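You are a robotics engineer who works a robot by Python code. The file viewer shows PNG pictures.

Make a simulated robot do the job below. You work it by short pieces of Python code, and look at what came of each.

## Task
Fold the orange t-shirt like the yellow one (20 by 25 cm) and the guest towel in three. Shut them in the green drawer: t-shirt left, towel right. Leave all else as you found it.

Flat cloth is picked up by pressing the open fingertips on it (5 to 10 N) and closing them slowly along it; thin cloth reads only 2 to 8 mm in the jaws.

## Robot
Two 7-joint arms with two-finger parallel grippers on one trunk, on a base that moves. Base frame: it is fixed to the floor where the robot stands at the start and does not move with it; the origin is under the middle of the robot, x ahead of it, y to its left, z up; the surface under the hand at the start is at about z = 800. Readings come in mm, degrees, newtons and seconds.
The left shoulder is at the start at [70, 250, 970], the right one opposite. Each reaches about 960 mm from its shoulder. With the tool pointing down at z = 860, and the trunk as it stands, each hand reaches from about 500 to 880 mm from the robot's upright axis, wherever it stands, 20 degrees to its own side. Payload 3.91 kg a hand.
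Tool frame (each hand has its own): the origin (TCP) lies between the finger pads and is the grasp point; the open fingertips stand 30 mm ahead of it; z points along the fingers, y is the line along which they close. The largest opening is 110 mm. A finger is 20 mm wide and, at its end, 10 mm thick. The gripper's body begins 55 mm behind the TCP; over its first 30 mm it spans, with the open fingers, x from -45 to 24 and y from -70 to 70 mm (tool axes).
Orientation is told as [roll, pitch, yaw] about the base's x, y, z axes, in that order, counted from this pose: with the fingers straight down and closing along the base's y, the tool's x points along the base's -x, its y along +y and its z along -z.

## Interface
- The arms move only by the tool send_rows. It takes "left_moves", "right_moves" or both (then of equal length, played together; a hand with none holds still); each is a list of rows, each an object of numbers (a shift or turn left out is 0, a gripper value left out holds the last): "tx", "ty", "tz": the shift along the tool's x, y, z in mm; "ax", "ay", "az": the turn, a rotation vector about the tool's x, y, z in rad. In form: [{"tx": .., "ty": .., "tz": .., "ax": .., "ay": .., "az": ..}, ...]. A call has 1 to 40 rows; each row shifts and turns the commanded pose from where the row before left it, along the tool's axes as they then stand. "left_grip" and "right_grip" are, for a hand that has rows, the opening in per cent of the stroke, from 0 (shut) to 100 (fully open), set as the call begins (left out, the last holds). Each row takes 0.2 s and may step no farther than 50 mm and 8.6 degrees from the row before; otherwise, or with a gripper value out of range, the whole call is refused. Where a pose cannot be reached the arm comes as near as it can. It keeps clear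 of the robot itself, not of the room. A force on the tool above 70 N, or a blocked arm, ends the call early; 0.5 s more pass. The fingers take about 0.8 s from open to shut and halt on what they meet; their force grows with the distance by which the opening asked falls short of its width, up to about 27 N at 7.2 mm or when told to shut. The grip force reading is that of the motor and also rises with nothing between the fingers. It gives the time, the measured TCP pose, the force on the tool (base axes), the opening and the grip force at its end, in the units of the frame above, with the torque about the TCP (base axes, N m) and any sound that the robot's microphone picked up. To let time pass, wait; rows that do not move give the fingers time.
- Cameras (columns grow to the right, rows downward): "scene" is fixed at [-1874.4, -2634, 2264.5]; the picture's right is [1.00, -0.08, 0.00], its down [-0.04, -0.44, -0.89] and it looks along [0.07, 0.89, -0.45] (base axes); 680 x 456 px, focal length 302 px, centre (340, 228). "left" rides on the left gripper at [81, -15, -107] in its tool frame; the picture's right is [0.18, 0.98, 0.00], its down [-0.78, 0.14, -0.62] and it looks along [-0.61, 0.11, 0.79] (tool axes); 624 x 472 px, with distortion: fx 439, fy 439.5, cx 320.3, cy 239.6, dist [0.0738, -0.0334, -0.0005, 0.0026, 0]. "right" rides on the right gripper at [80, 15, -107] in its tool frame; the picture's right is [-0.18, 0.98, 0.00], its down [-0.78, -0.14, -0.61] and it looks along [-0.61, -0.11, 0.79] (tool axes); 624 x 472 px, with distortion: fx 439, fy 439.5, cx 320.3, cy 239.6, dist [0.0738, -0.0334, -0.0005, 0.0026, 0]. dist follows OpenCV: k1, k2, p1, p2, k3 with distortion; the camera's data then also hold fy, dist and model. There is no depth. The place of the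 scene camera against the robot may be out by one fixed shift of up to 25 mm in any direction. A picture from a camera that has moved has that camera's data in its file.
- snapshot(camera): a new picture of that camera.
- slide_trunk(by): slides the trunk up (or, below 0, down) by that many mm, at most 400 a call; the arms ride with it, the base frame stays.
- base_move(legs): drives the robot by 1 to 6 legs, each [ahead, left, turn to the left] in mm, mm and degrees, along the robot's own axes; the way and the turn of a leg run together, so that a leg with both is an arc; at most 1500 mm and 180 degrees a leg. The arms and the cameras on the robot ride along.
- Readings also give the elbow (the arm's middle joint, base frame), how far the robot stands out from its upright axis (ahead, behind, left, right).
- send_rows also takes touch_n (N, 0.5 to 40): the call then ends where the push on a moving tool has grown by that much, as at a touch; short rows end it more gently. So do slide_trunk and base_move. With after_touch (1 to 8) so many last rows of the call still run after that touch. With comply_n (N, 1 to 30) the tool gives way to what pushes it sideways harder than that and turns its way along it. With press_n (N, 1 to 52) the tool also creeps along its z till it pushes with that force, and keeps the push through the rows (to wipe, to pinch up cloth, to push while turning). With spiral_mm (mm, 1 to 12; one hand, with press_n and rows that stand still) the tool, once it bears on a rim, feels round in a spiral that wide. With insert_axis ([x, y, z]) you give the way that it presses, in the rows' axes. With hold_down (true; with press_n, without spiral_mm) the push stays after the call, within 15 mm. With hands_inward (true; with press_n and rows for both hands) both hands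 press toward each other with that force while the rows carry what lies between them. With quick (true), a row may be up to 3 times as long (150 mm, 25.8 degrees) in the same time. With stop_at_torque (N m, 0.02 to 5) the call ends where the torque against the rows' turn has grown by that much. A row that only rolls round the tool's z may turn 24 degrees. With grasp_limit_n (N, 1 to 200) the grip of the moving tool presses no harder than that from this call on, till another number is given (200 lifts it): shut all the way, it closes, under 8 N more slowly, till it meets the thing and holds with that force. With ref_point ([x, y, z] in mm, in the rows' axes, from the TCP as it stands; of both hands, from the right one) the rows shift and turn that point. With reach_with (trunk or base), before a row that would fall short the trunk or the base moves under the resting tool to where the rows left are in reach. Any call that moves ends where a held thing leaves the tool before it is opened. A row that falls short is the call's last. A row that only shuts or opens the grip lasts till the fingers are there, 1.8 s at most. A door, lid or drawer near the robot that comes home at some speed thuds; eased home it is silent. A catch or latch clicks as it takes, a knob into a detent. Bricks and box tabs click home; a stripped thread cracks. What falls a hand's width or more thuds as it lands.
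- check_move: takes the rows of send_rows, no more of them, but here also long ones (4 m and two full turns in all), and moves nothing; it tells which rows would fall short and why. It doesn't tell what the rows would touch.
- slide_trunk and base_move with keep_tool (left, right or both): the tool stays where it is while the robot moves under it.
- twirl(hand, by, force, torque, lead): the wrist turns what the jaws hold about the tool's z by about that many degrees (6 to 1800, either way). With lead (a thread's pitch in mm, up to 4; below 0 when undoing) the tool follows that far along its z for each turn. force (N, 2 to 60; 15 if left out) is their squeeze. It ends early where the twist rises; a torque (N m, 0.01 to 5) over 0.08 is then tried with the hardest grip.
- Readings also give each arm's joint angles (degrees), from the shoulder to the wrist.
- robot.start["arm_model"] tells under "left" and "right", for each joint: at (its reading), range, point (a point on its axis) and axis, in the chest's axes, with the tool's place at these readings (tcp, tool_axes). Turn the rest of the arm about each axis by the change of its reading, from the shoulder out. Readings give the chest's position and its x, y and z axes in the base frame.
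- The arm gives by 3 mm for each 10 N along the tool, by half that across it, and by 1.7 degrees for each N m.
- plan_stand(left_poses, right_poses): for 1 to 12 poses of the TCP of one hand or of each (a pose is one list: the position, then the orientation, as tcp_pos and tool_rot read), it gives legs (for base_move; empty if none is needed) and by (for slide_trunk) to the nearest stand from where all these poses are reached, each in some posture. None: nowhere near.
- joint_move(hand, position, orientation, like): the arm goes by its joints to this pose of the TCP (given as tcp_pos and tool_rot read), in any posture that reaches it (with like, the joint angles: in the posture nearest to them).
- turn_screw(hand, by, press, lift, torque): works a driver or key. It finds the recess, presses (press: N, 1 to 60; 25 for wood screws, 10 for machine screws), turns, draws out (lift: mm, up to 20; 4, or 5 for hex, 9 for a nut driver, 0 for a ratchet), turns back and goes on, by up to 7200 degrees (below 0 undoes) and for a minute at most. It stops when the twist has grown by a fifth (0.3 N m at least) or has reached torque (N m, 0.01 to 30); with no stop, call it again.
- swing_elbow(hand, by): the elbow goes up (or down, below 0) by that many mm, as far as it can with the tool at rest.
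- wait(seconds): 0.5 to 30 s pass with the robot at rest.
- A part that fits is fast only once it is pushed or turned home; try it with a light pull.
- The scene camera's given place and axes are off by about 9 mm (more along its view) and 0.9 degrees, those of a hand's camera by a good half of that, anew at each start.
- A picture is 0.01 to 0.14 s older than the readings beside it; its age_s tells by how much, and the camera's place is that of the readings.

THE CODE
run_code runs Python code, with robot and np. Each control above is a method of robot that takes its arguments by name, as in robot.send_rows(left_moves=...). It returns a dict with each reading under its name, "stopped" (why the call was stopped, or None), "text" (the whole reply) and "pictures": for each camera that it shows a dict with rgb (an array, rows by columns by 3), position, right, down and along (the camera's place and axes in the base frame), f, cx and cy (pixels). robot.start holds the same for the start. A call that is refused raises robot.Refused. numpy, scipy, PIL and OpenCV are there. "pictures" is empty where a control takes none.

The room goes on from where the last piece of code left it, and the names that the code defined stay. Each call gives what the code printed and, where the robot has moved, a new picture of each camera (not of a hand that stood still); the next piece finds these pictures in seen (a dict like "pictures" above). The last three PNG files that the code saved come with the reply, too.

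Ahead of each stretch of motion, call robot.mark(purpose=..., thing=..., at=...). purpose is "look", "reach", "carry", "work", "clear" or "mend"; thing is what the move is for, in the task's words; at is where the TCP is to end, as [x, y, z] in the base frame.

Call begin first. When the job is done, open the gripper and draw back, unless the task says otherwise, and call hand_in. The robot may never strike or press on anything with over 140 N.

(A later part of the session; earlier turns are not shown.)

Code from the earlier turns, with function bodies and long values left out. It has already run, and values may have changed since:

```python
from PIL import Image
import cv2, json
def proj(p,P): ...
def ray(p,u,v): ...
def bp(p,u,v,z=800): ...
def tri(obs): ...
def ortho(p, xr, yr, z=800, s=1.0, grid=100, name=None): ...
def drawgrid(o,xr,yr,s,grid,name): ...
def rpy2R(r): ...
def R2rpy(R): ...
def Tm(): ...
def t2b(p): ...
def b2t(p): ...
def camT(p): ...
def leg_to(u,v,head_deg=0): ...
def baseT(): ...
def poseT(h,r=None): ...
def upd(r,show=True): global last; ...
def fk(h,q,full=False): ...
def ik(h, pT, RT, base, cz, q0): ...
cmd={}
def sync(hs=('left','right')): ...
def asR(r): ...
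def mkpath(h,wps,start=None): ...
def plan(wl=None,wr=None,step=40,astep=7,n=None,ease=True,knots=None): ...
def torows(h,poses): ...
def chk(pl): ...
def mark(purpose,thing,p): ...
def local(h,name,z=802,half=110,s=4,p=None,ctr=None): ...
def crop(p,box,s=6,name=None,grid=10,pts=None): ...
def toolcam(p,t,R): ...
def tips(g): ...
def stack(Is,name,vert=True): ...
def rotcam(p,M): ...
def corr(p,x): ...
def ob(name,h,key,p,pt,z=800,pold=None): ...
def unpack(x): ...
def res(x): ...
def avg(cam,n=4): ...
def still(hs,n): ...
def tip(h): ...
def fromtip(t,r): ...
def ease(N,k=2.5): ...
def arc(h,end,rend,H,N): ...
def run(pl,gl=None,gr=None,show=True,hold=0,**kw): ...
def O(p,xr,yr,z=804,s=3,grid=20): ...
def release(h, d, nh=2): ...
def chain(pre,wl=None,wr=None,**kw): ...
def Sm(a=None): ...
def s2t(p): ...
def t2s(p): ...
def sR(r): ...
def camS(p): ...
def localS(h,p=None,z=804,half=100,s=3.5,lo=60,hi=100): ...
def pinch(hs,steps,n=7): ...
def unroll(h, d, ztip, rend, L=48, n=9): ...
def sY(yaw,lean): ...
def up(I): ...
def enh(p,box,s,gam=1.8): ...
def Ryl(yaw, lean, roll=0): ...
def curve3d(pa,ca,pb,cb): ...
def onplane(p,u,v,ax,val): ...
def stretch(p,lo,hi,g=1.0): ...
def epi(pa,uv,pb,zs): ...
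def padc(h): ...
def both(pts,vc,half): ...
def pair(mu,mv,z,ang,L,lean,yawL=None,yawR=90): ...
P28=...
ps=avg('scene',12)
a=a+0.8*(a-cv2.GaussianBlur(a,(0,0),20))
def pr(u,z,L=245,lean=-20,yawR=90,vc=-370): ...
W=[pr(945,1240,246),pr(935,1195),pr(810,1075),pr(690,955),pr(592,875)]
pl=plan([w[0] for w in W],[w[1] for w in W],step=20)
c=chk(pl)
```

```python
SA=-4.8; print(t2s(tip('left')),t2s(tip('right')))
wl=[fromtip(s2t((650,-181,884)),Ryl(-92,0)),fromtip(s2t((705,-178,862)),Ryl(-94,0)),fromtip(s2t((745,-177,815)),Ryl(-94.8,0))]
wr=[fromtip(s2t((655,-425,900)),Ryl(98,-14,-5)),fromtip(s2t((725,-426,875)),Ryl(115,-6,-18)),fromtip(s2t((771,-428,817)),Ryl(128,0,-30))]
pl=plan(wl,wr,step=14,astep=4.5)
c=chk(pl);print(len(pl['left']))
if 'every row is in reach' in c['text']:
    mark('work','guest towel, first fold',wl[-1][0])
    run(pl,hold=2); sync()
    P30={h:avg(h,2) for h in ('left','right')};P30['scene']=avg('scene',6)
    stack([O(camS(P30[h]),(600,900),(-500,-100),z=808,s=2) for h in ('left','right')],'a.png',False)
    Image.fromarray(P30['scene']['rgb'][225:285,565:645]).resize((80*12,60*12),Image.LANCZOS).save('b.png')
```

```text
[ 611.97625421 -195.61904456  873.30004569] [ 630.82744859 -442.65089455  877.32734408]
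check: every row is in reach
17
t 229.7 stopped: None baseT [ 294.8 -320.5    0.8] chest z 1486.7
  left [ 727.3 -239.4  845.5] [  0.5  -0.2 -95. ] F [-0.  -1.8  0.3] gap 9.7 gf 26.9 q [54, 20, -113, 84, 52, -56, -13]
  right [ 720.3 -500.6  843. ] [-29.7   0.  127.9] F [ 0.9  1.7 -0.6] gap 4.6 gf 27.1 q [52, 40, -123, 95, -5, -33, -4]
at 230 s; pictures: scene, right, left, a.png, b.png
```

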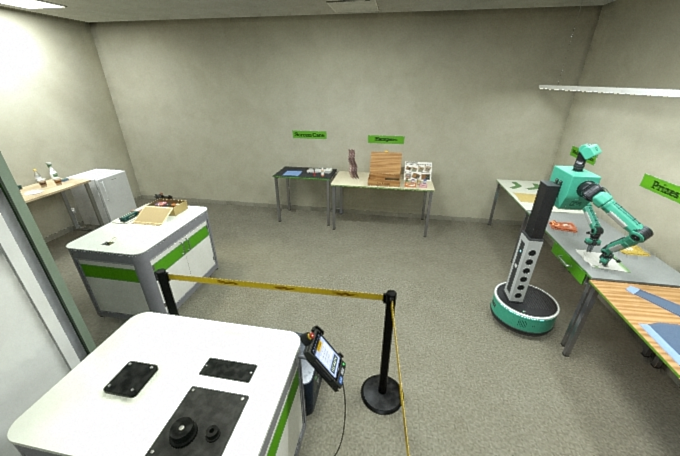

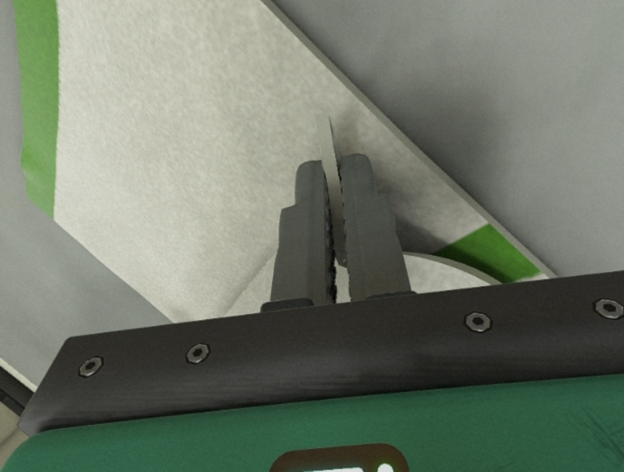

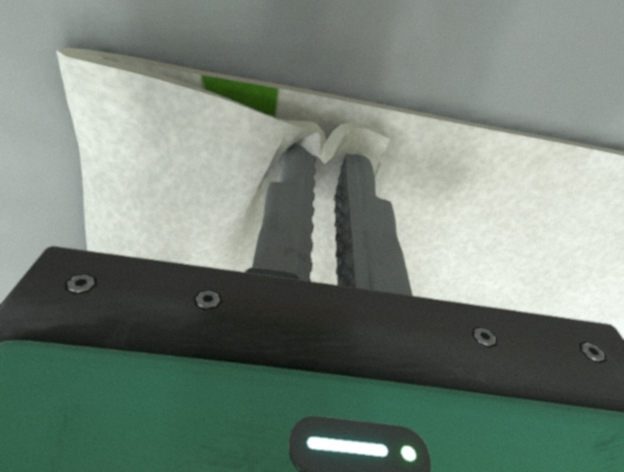

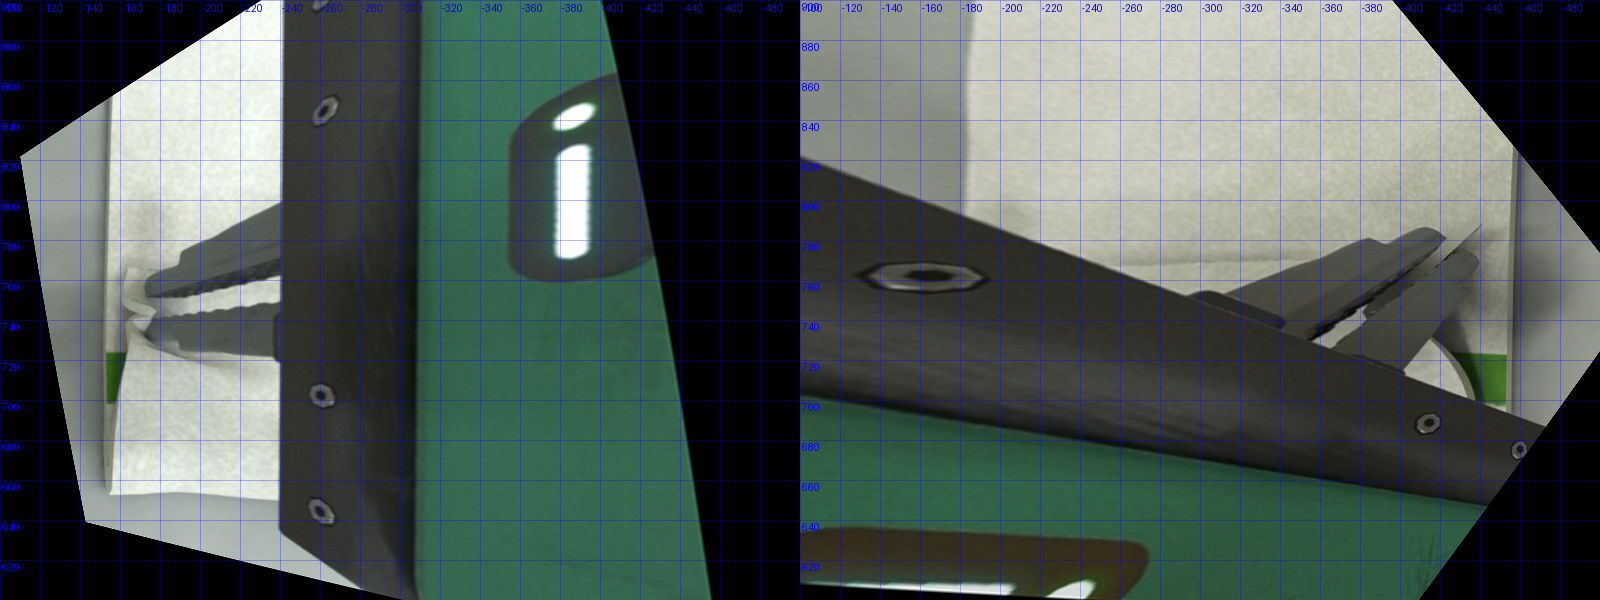

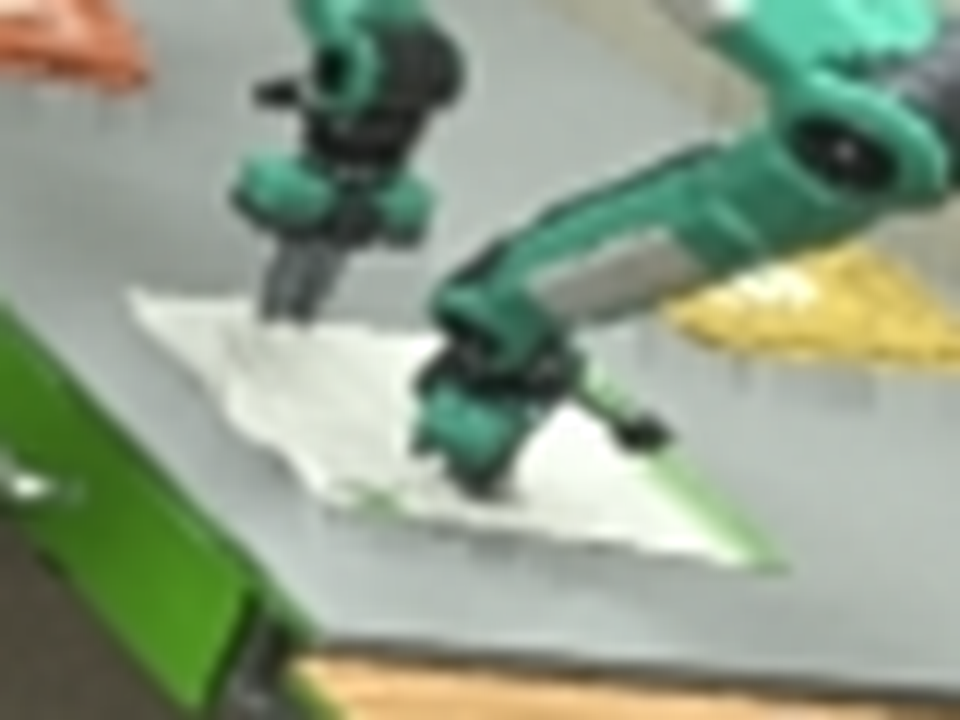

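```python
adir=s2t((1,0,0));pL_,RL_=cmd['left'];pR_,RR_=cmd['right'];xo=RR_[:,0]
pre={'left':[(pL_,RL_),(pL_+5*adir,RL_),(pL_+11*adir+[0,0,2],RL_),(pL_+14*adir+[0,0,12],RL_),(pL_+16*adir+[0,0,35],RL_)],
     'right':[(pR_,RR_),(pR_+[0,0,3],RR_),(pR_+[0,0,6]+5*xo,RR_),(pR_+[0,0,12]+14*xo-5*RR_[:,2],RR_),(pR_+[0,0,28]+24*xo-14*RR_[:,2],RR_)]}
pl=chain(pre,[(s2t((790,-150,1050)),Ryl(-94.8,0))],[(s2t((790,-460,1050)),Ryl(85.2,0))],step=32)
c=chk(pl)
if 'every row is in reach' in c['text']:
    mark('clear','guest towel',pl['left'][-1][0])
    run(pl,gl=36,gr=36); sync()
    P31={h:avg(h,4) for h in ('left','right')};P31['scene']=avg('scene',6)
    stack([O(camS(stretch(P31[h],*k)),(620,980),(-490,-120),z=808,s=2.1) for h,k in (('left',(100,255,1.6)),('right',(60,220,1.3)))],'a.png',False)
```

```text
check: every row is in reach
t 233.3 stopped: None baseT [ 294.8 -320.5    0.8] chest z 1486.9
  left [ 775.7 -216.5 1049.7] [ -0.1   0.2 -95.2] F [-0.   0.4  0.2] gap 39.7 gf 0.0 q [72, 30, -106, 106, 67, -71, -15]
  right [ 748.6 -525.2 1050.3] [-0.2 -0.1 85.4] F [-0.   0.5 -0.3] gap 39.7 gf 0.0 q [83, 44, -122, 115, 66, -59, -5]
at 233 s; pictures: scene, right, left, a.png
```

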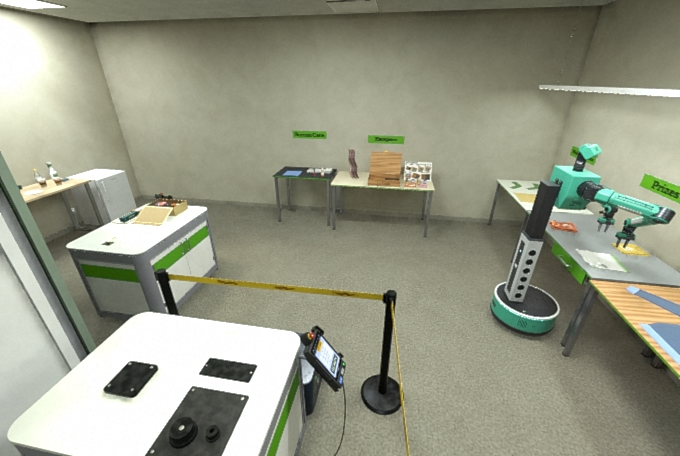

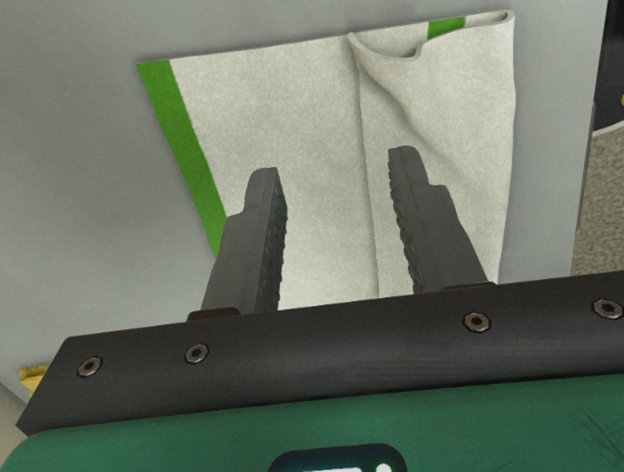

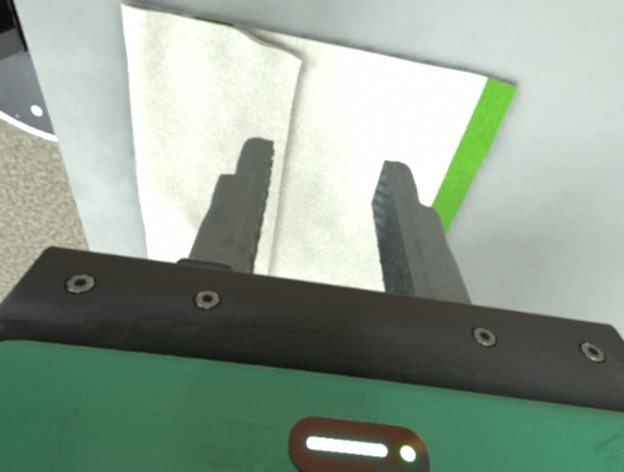

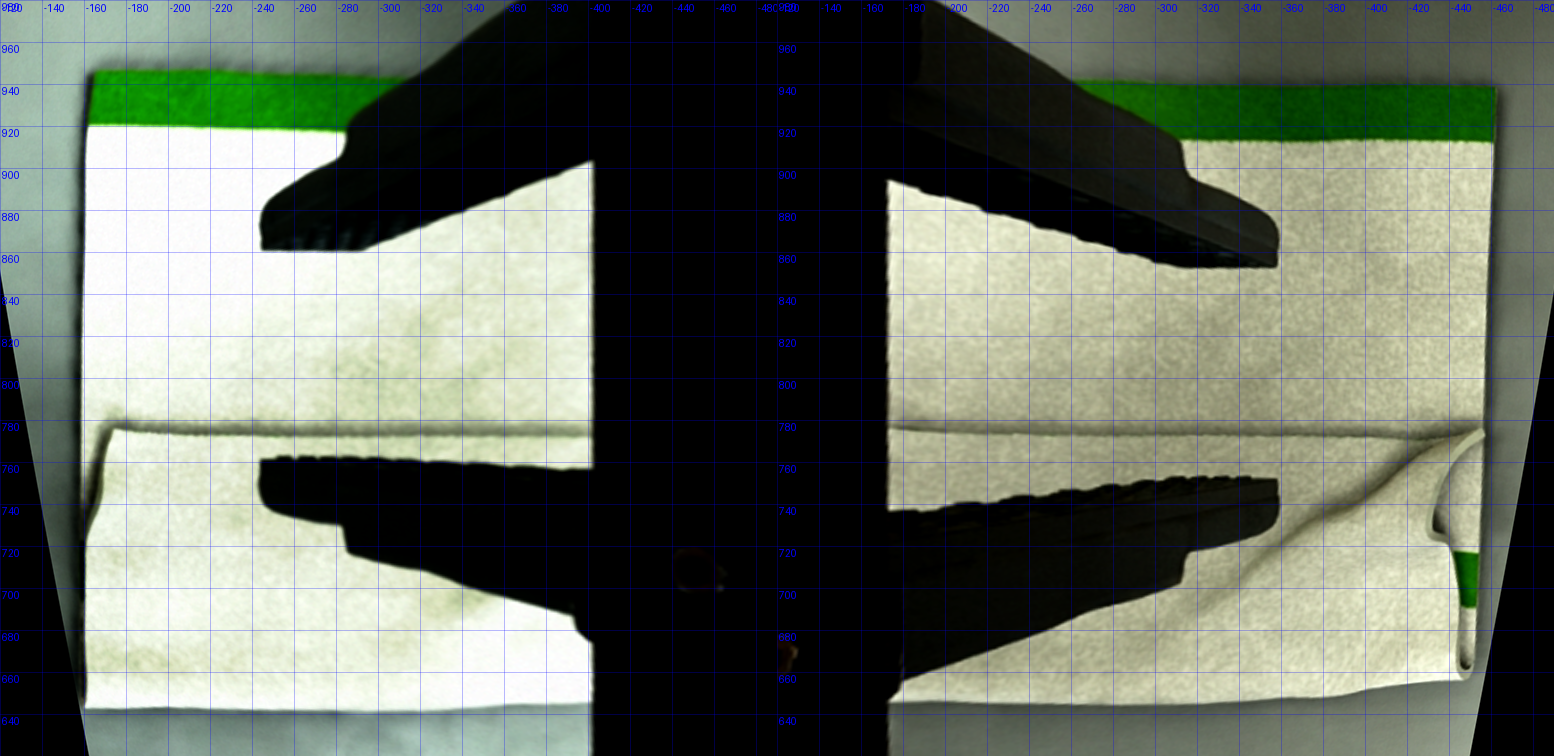

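```python
p=avg('right',10)
crop(stretch(p,90,215,1.3),(335,0,525,190),6,'a.png',grid=20)
Image.fromarray(avg('scene',10)['rgb'][238:280,570:635]).resize((65*16,42*16),Image.LANCZOS).save('b.png')
print(t2s(p['position']))
```

```text
[ 782.39996373 -545.31212629 1160.48051308]
at 233 s; pictures: a.png, b.png
```

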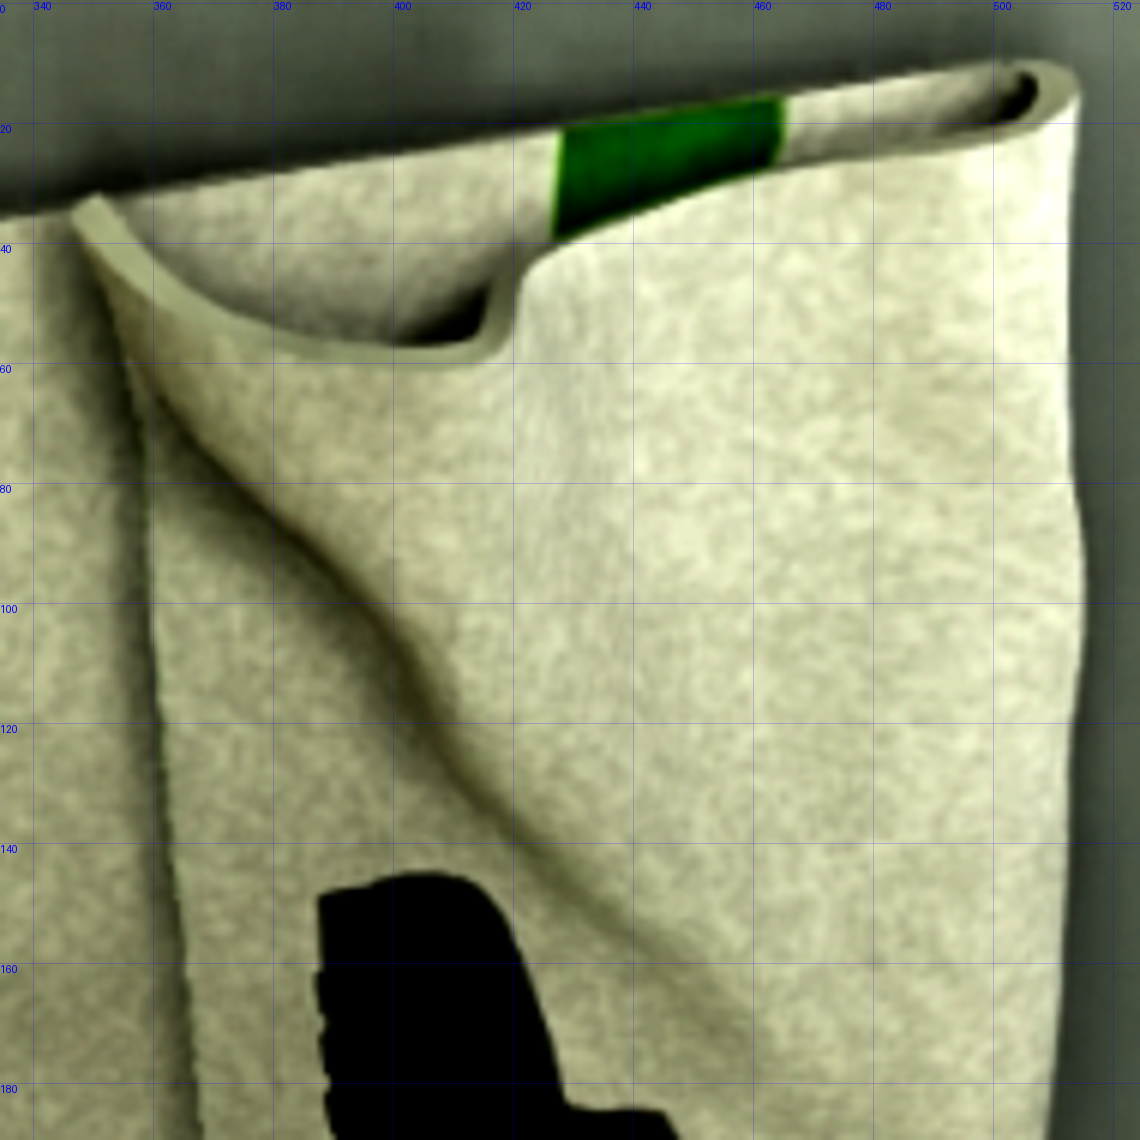

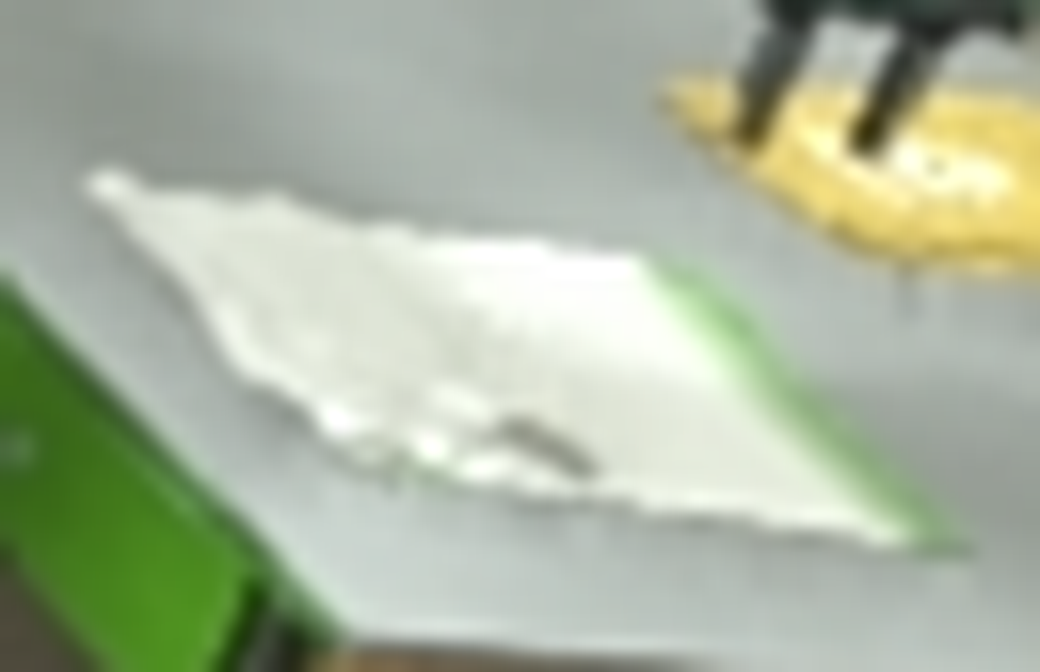

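```python
RLs,RRs=Ryl(-94.8,0),Ryl(85.2,0)
pl=plan([(s2t((880,-175,950)),RLs),(s2t((918,-184,890)),RLs)],[(s2t((730,-434,900)),RRs),(s2t((728,-432,842)),RRs)],step=25)
c=chk(pl)
if 'every row is in reach' in c['text']:
    mark('work','guest towel, smooth the wrinkle',s2t((728,-432,838)))
    run(pl,gl=33,gr=33,show=False)
    run(still(['right'],3),press_n=2.5)
    run(still(['right'],3),gr=58);sync(['right'])
    pl=plan(None,[(s2t((735,-436,885)),RRs),(s2t((820,-445,945)),RRs)],step=28)
    run(pl,show=False);sync()
    P32={h:avg(h,4) for h in ('left','right')}
    stack([localS('left',stretch(P32['left'],60,255,1.3),z=806,lo=80,hi=70,half=80,s=4),O(camS(stretch(P32['right'],60,220,1.3)),(640,960),(-490,-290),z=808,s=3)],'a.png',False)
```

```text
check: every row is in reach
t 237.1 stopped: None baseT [ 294.8 -320.5    0.8] chest z 1487.4
  left [ 899.3 -259.1  889.8] [  0.    0.1 -94.5] F [-0.1  0.3  0.3] gap 36.7 gf 0.0 q [60, 10, -106, 57, 73, -58, -39]
  right [ 689.  -491.1  840.1] [-0.1  0.  85.1] F [-0.3  0.6  1.2] gap 36.7 gf 0.2 q [58, 30, -125, 93, 48, -47, 5]
t 238.1 stopped: None baseT [ 294.8 -320.5    0.8] chest z 1487.4
  left [ 899.2 -259.2  889.8] [  0.    0.1 -94.5] F [-0.1  0.3  0.4] gap 36.7 gf 0.0 q [60, 10, -106, 57, 73, -58, -39]
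  right [ 689.4 -491.2  840. ] [-0.1 -0.1 85.1] F [-0.6  0.6  1.2] gap 63.5 gf 0.1 q [58, 30, -125, 93, 48, -47, 5]
at 240 s; pictures: scene, right, left, a.png
```

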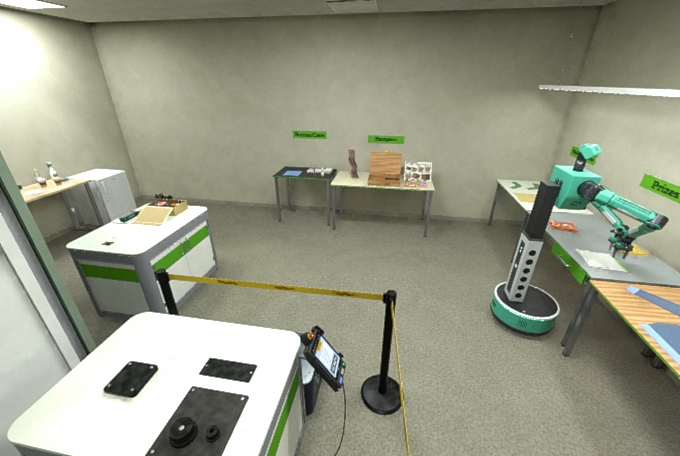

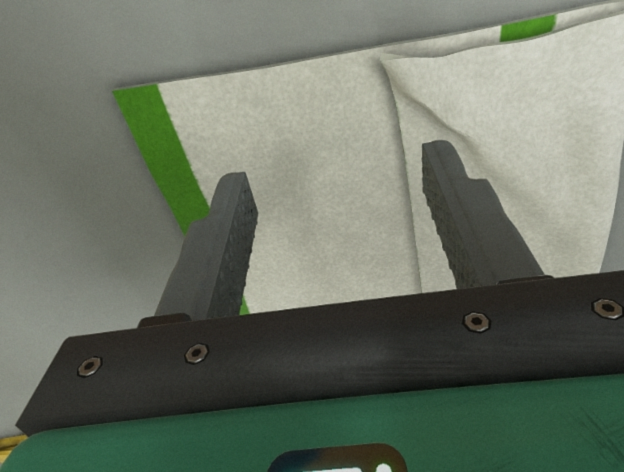

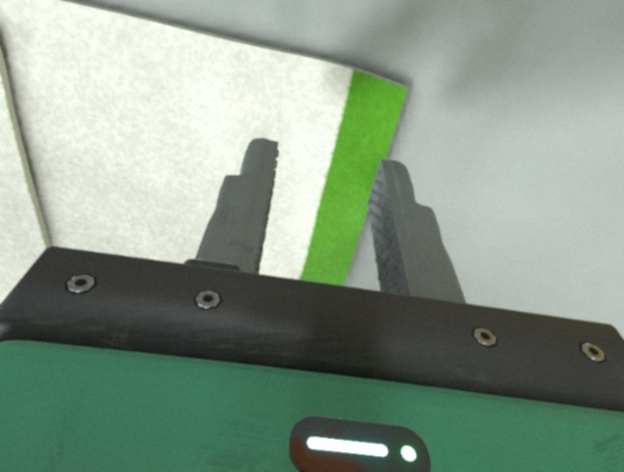

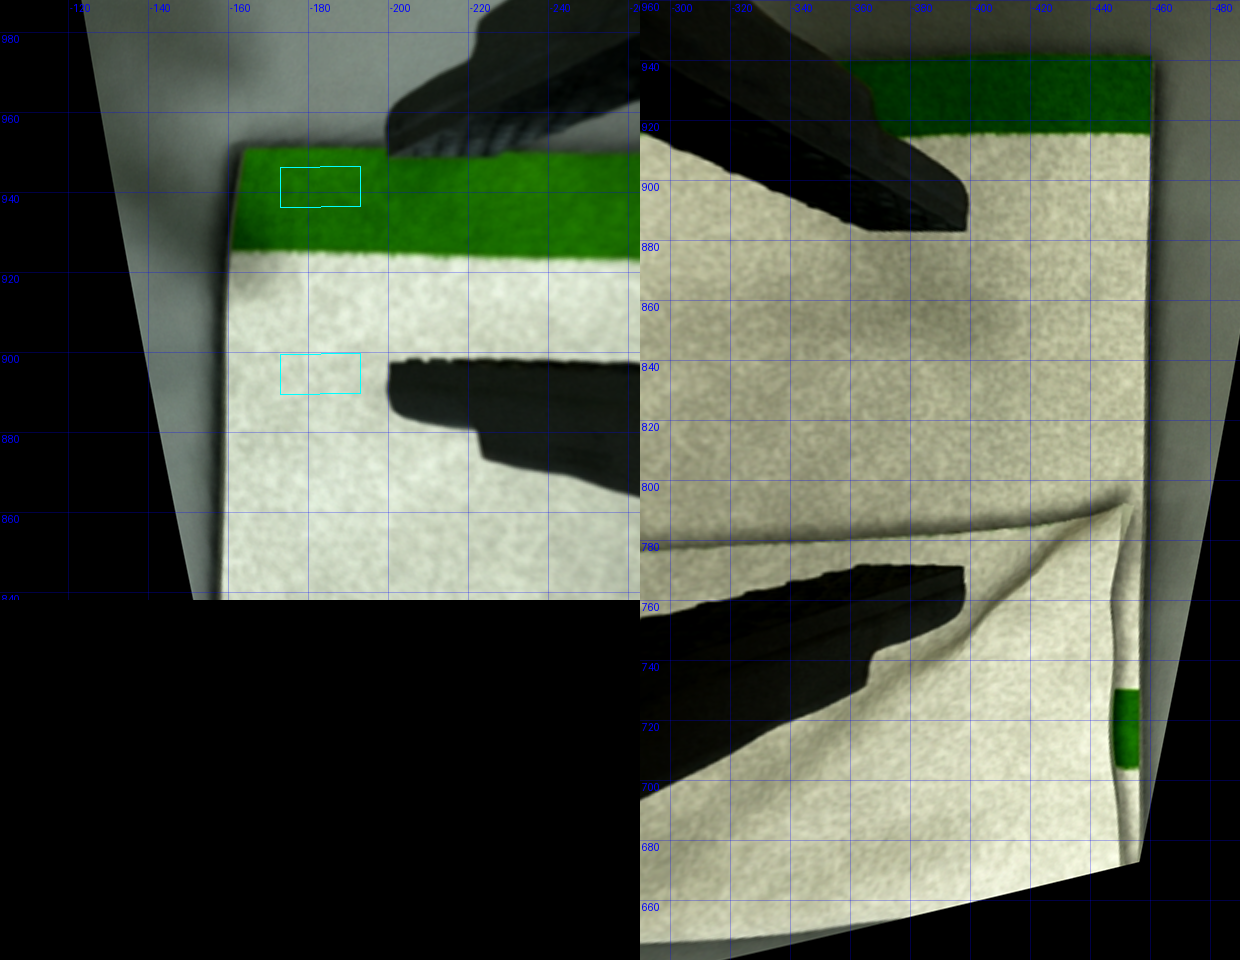

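```python
pl=plan([(s2t((924,-181,870)),RLs),(s2t((925,-180,842)),RLs)],[(s2t((908,-441,885)),RRs),(s2t((916,-441,840)),RRs)],step=25)
c=chk(pl)
if 'every row is in reach' in c['text']:
    mark('reach','guest towel, green corners',s2t((916,-441,835)))
    run(pl,gr=33,show=False)
    mark('work','guest towel, pinch the green corners',s2t((916,-441,835)))
    r=pinch(['left','right'],[22,12,0],n=7)
    P33={h:avg(h,2) for h in ('left','right')}
    stack([localS(h,P33[h],z=806,lo=170,hi=70,half=80,s=4) for h in ('left','right')],'a.png',False)
```

```text
check: every row is in reach
t 246.6 stopped: None baseT [ 294.8 -320.4    0.8] chest z 1487.7
  left [ 907.1 -257.2  836.1] [  0.    0.  -94.9] F [ 0.7 -0.1  7.8] gap 7.3 gf 24.3 q [54, 4, -103, 42, 74, -54, -48]
  right [ 875.6 -514.8  833.5] [ 0.   0.2 85.4] F [-1.5  2.2  8.3] gap 4.1 gf 15.6 q [61, 22, -118, 61, 80, -44, -34]
at 247 s; pictures: scene, right, left, a.png
```

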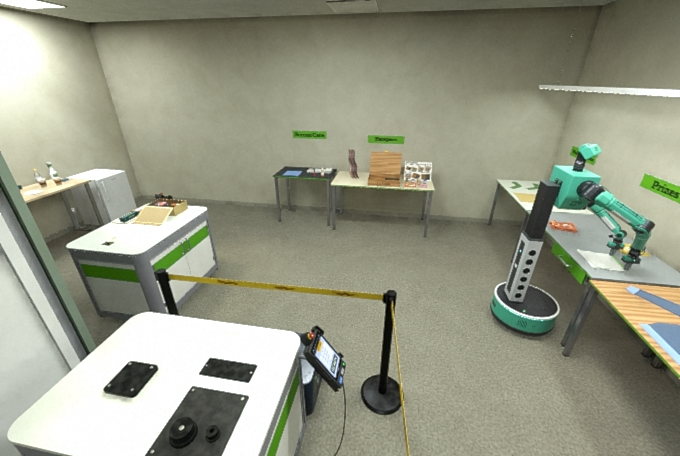

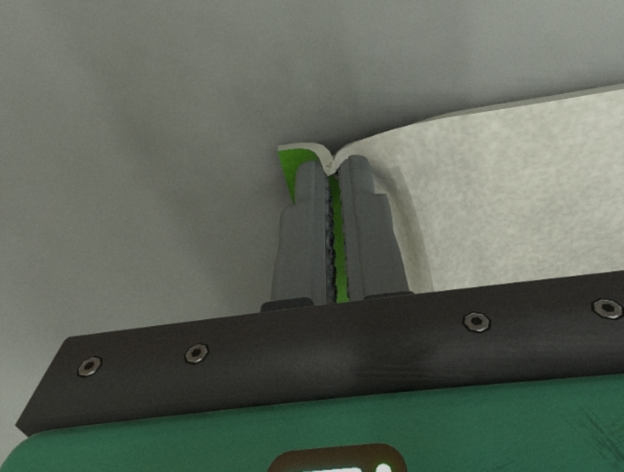

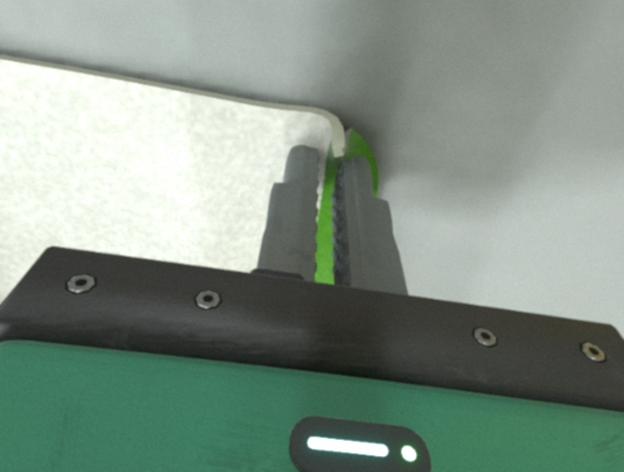

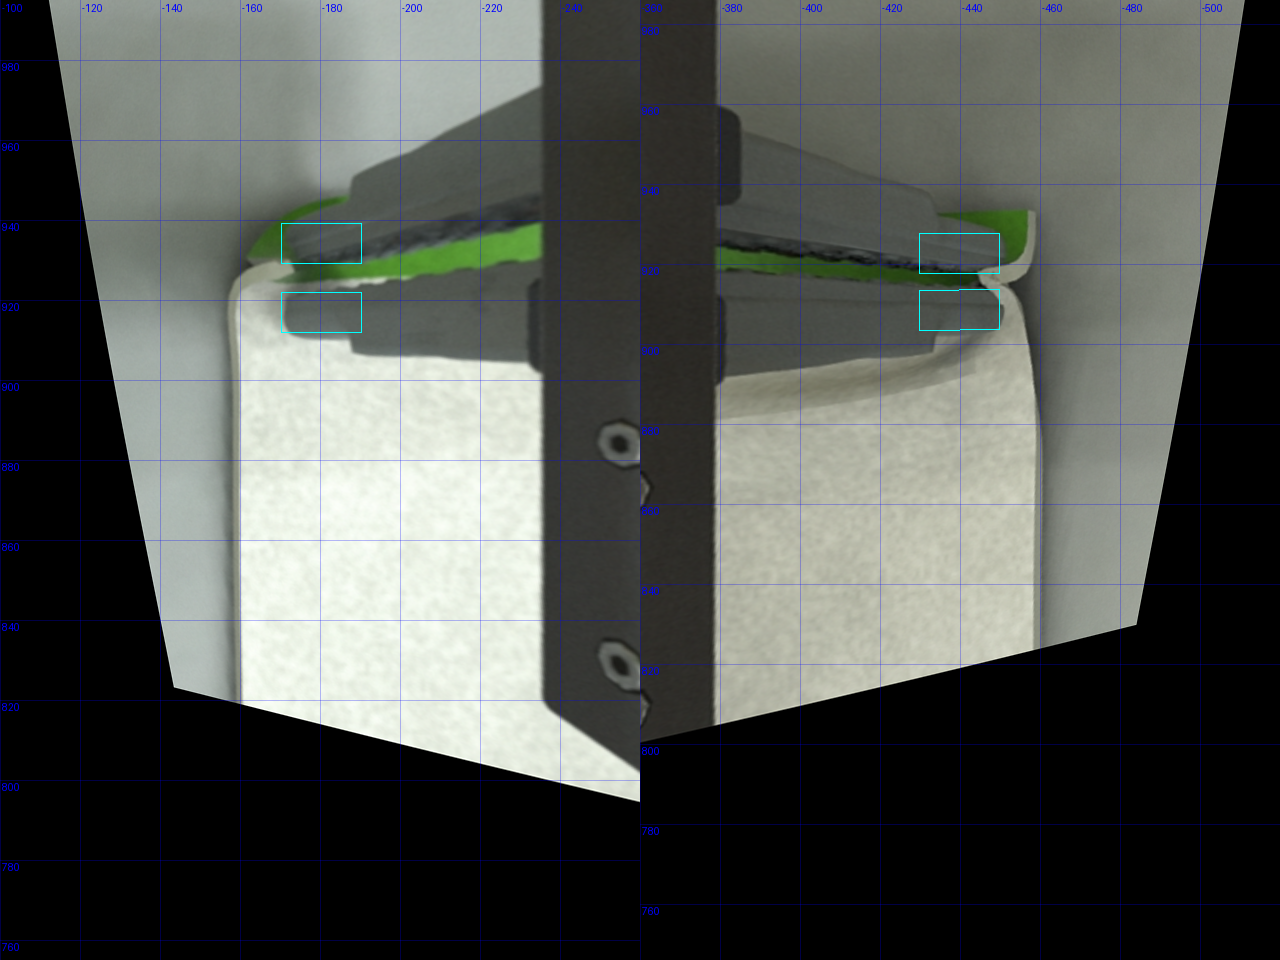

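```python
pl={'left':arc('left',s2t((703,-179,823)),sY(-90,-20),78,18),'right':arc('right',s2t((708,-437,821)),sY(90,-20),76,18)}
c=chk(pl)
if 'every row is in reach' in c['text']:
    mark('work','guest towel, second fold',pl['left'][-1][0])
    run(pl,hold=1); sync()
    P34={h:avg(h,2) for h in ('left','right')}
    stack([localS(h,P34[h],z=812,lo=80,hi=150,half=80,s=4) for h in ('left','right')],'a.png',False)
```

```text
check: every row is in reach
t 250.7 stopped: None baseT [ 294.8 -320.5    0.8] chest z 1487.3
  left [ 674.9 -236.6  853.6] [ 19.8  -0.3 -94.6] F [-0.2 -0.2 -0.2] gap 7.0 gf 22.6 q [48, 24, -116, 97, 16, -63, 13]
  right [ 657.7 -495.   850.6] [-19.8   0.1  85.5] F [ 0.3  1.  -0.5] gap 3.5 gf 26.9 q [51, 34, -124, 103, 12, -61, 28]
at 251 s; pictures: scene, right, left, a.png
```

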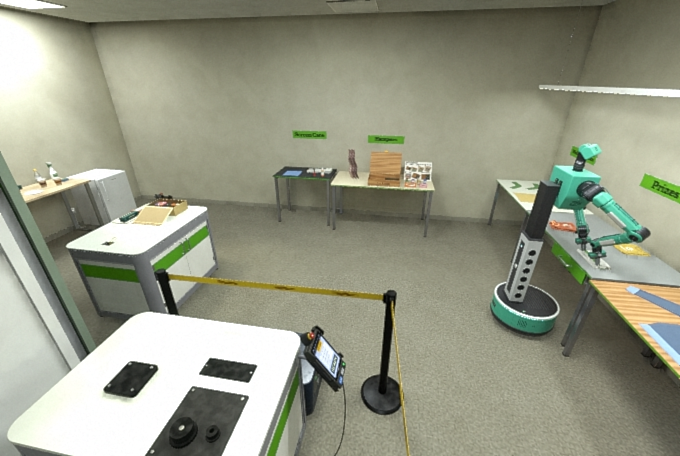

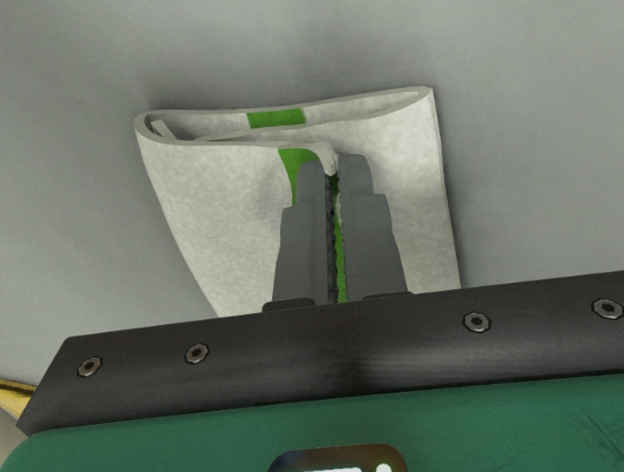

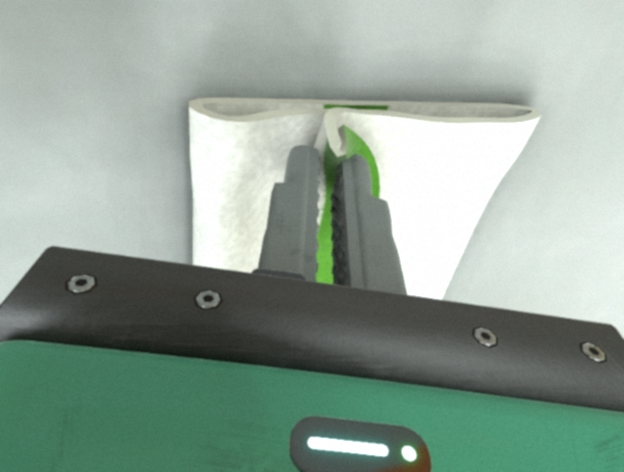

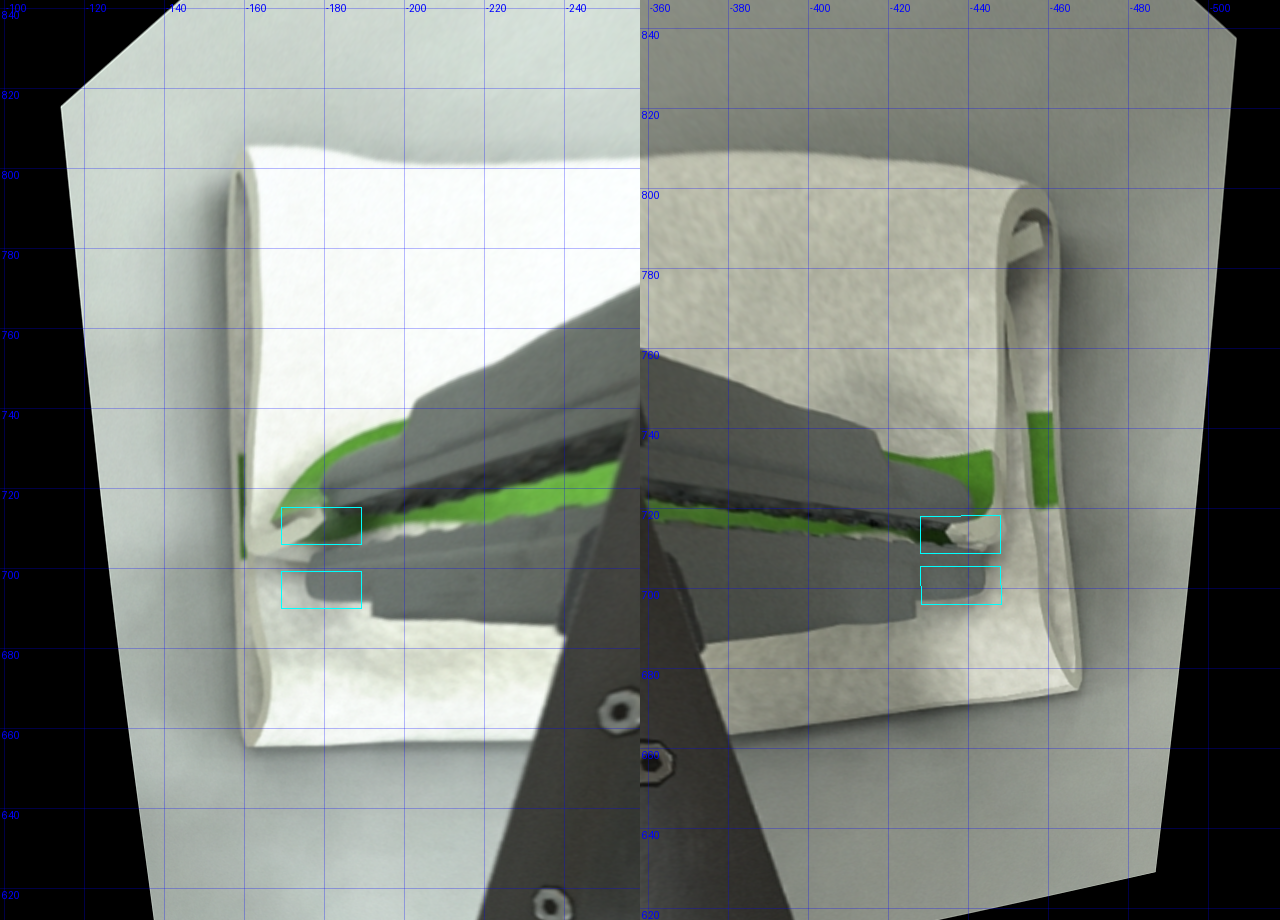

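```python
adir=s2t((1,0,0))
pre={'left':unroll('left',-adir,821.5,sY(-90,0),L=56,n=9),'right':unroll('right',-adir,819.5,sY(90,0),L=54,n=9)}
pl=chain(pre,[(s2t((642,-176,880)),sY(-90,0)),(s2t((680,-130,1040)),sY(-90,0))],[(s2t((648,-440,878)),sY(90,0)),(s2t((690,-485,1040)),sY(90,0))],step=30)
c=chk(pl)
if 'every row is in reach' in c['text']:
    mark('clear','guest towel',pl['left'][-1][0])
    run(pl,gl=25,gr=25); sync()
    P35={h:avg(h,4) for h in ('left','right')}
    stack([O(camS(stretch(P35[h],*k)),(600,860),(-490,-120),z=814,s=2.1) for h,k in (('left',(100,255,1.6)),('right',(60,220,1.3)))],'a.png',False)
```

```text
check: every row is in reach
t 255.2 stopped: None baseT [ 294.8 -320.5    0.8] chest z 1488.3
  left [ 666.  -187.4 1039.3] [  0.2   0.1 -94.8] F [-0.1  0.8  0.2] gap 27.8 gf 0.2 q [68, 37, -112, 122, 54, -72, -2]
  right [ 646.5 -541.9 1039.6] [ 0.  -0.2 84.9] F [-0.1  0.2 -0.1] gap 27.3 gf 0.1 q [74, 52, -122, 128, 51, -64, 5]
at 255 s; pictures: scene, right, left, a.png
```

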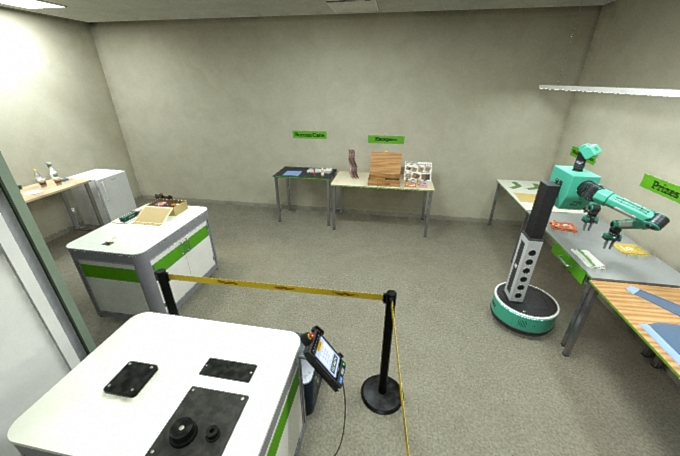

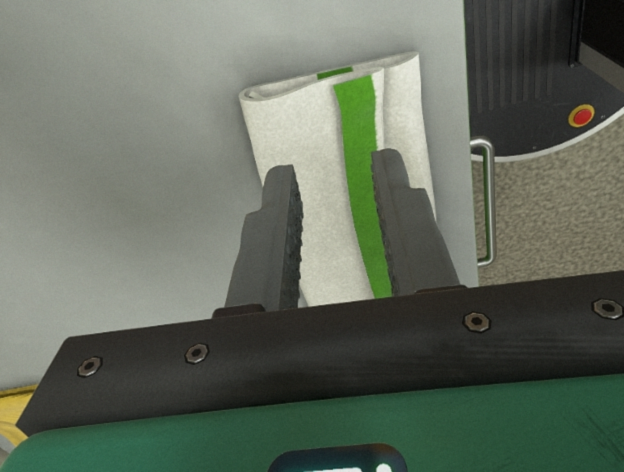

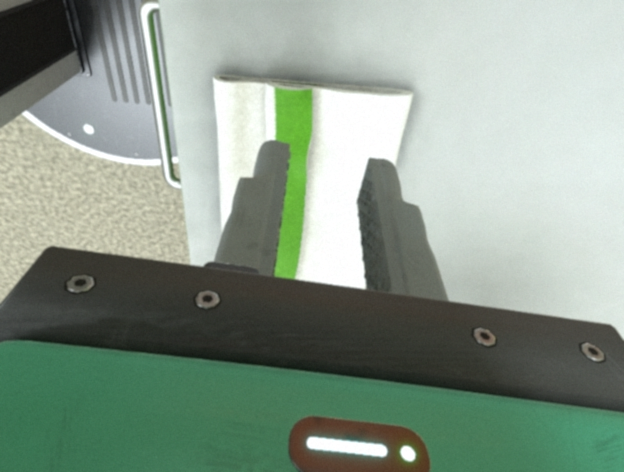

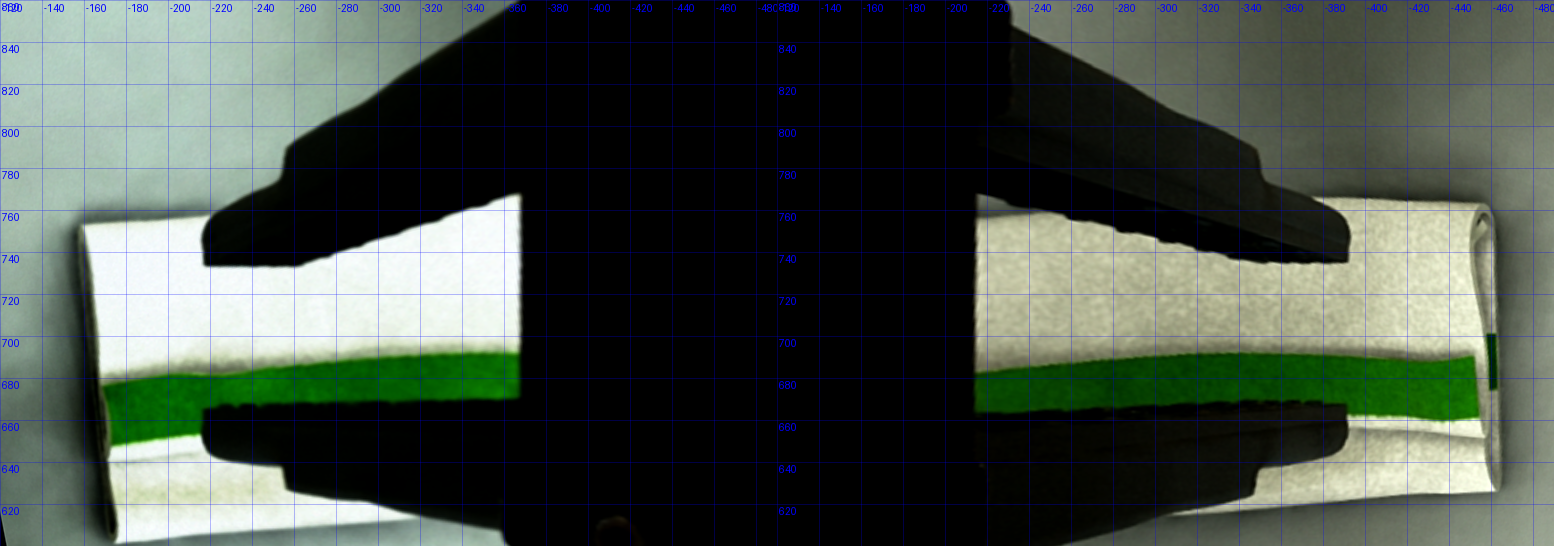

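```python
pl=plan([(s2t((697,-228,900)),sY(-90,1.5)),(s2t((698,-232,856)),sY(-90,1.5))],[(s2t((705,-392,900)),sY(90,1.5)),(s2t((706,-388,854)),sY(90,1.5))],step=30)
c=chk(pl)
if 'every row is in reach' in c['text']:
    mark('mend','guest towel, border turned back',pl['left'][-1][0])
    run(pl,gl=0,gr=0,show=False)
    run(still(['left','right'],6),press_n=3)
    P36={h:avg(h,2) for h in ('left','right')}
    stack([localS(h,P36[h],z=816,lo=120,hi=90,half=80,s=4) for h in ('left','right')],'a.png',False)
```

```text
check: every row is in reach
t 259.2 stopped: None baseT [ 294.8 -320.5    0.8] chest z 1487.1
  left [ 675.7 -289.7  850.9] [ -1.6   0.2 -94.7] F [-0.   0.4  0.6] gap 0.0 gf 21.3 q [51, 16, -113, 87, 50, -61, -6]
  right [ 671.4 -445.8  847.9] [ 1.4  0.4 85.1] F [ 0.1  0.2 -0.2] gap 0.0 gf 19.4 q [56, 27, -121, 94, 48, -53, 6]
at 259 s; pictures: scene, right, left, a.png
```

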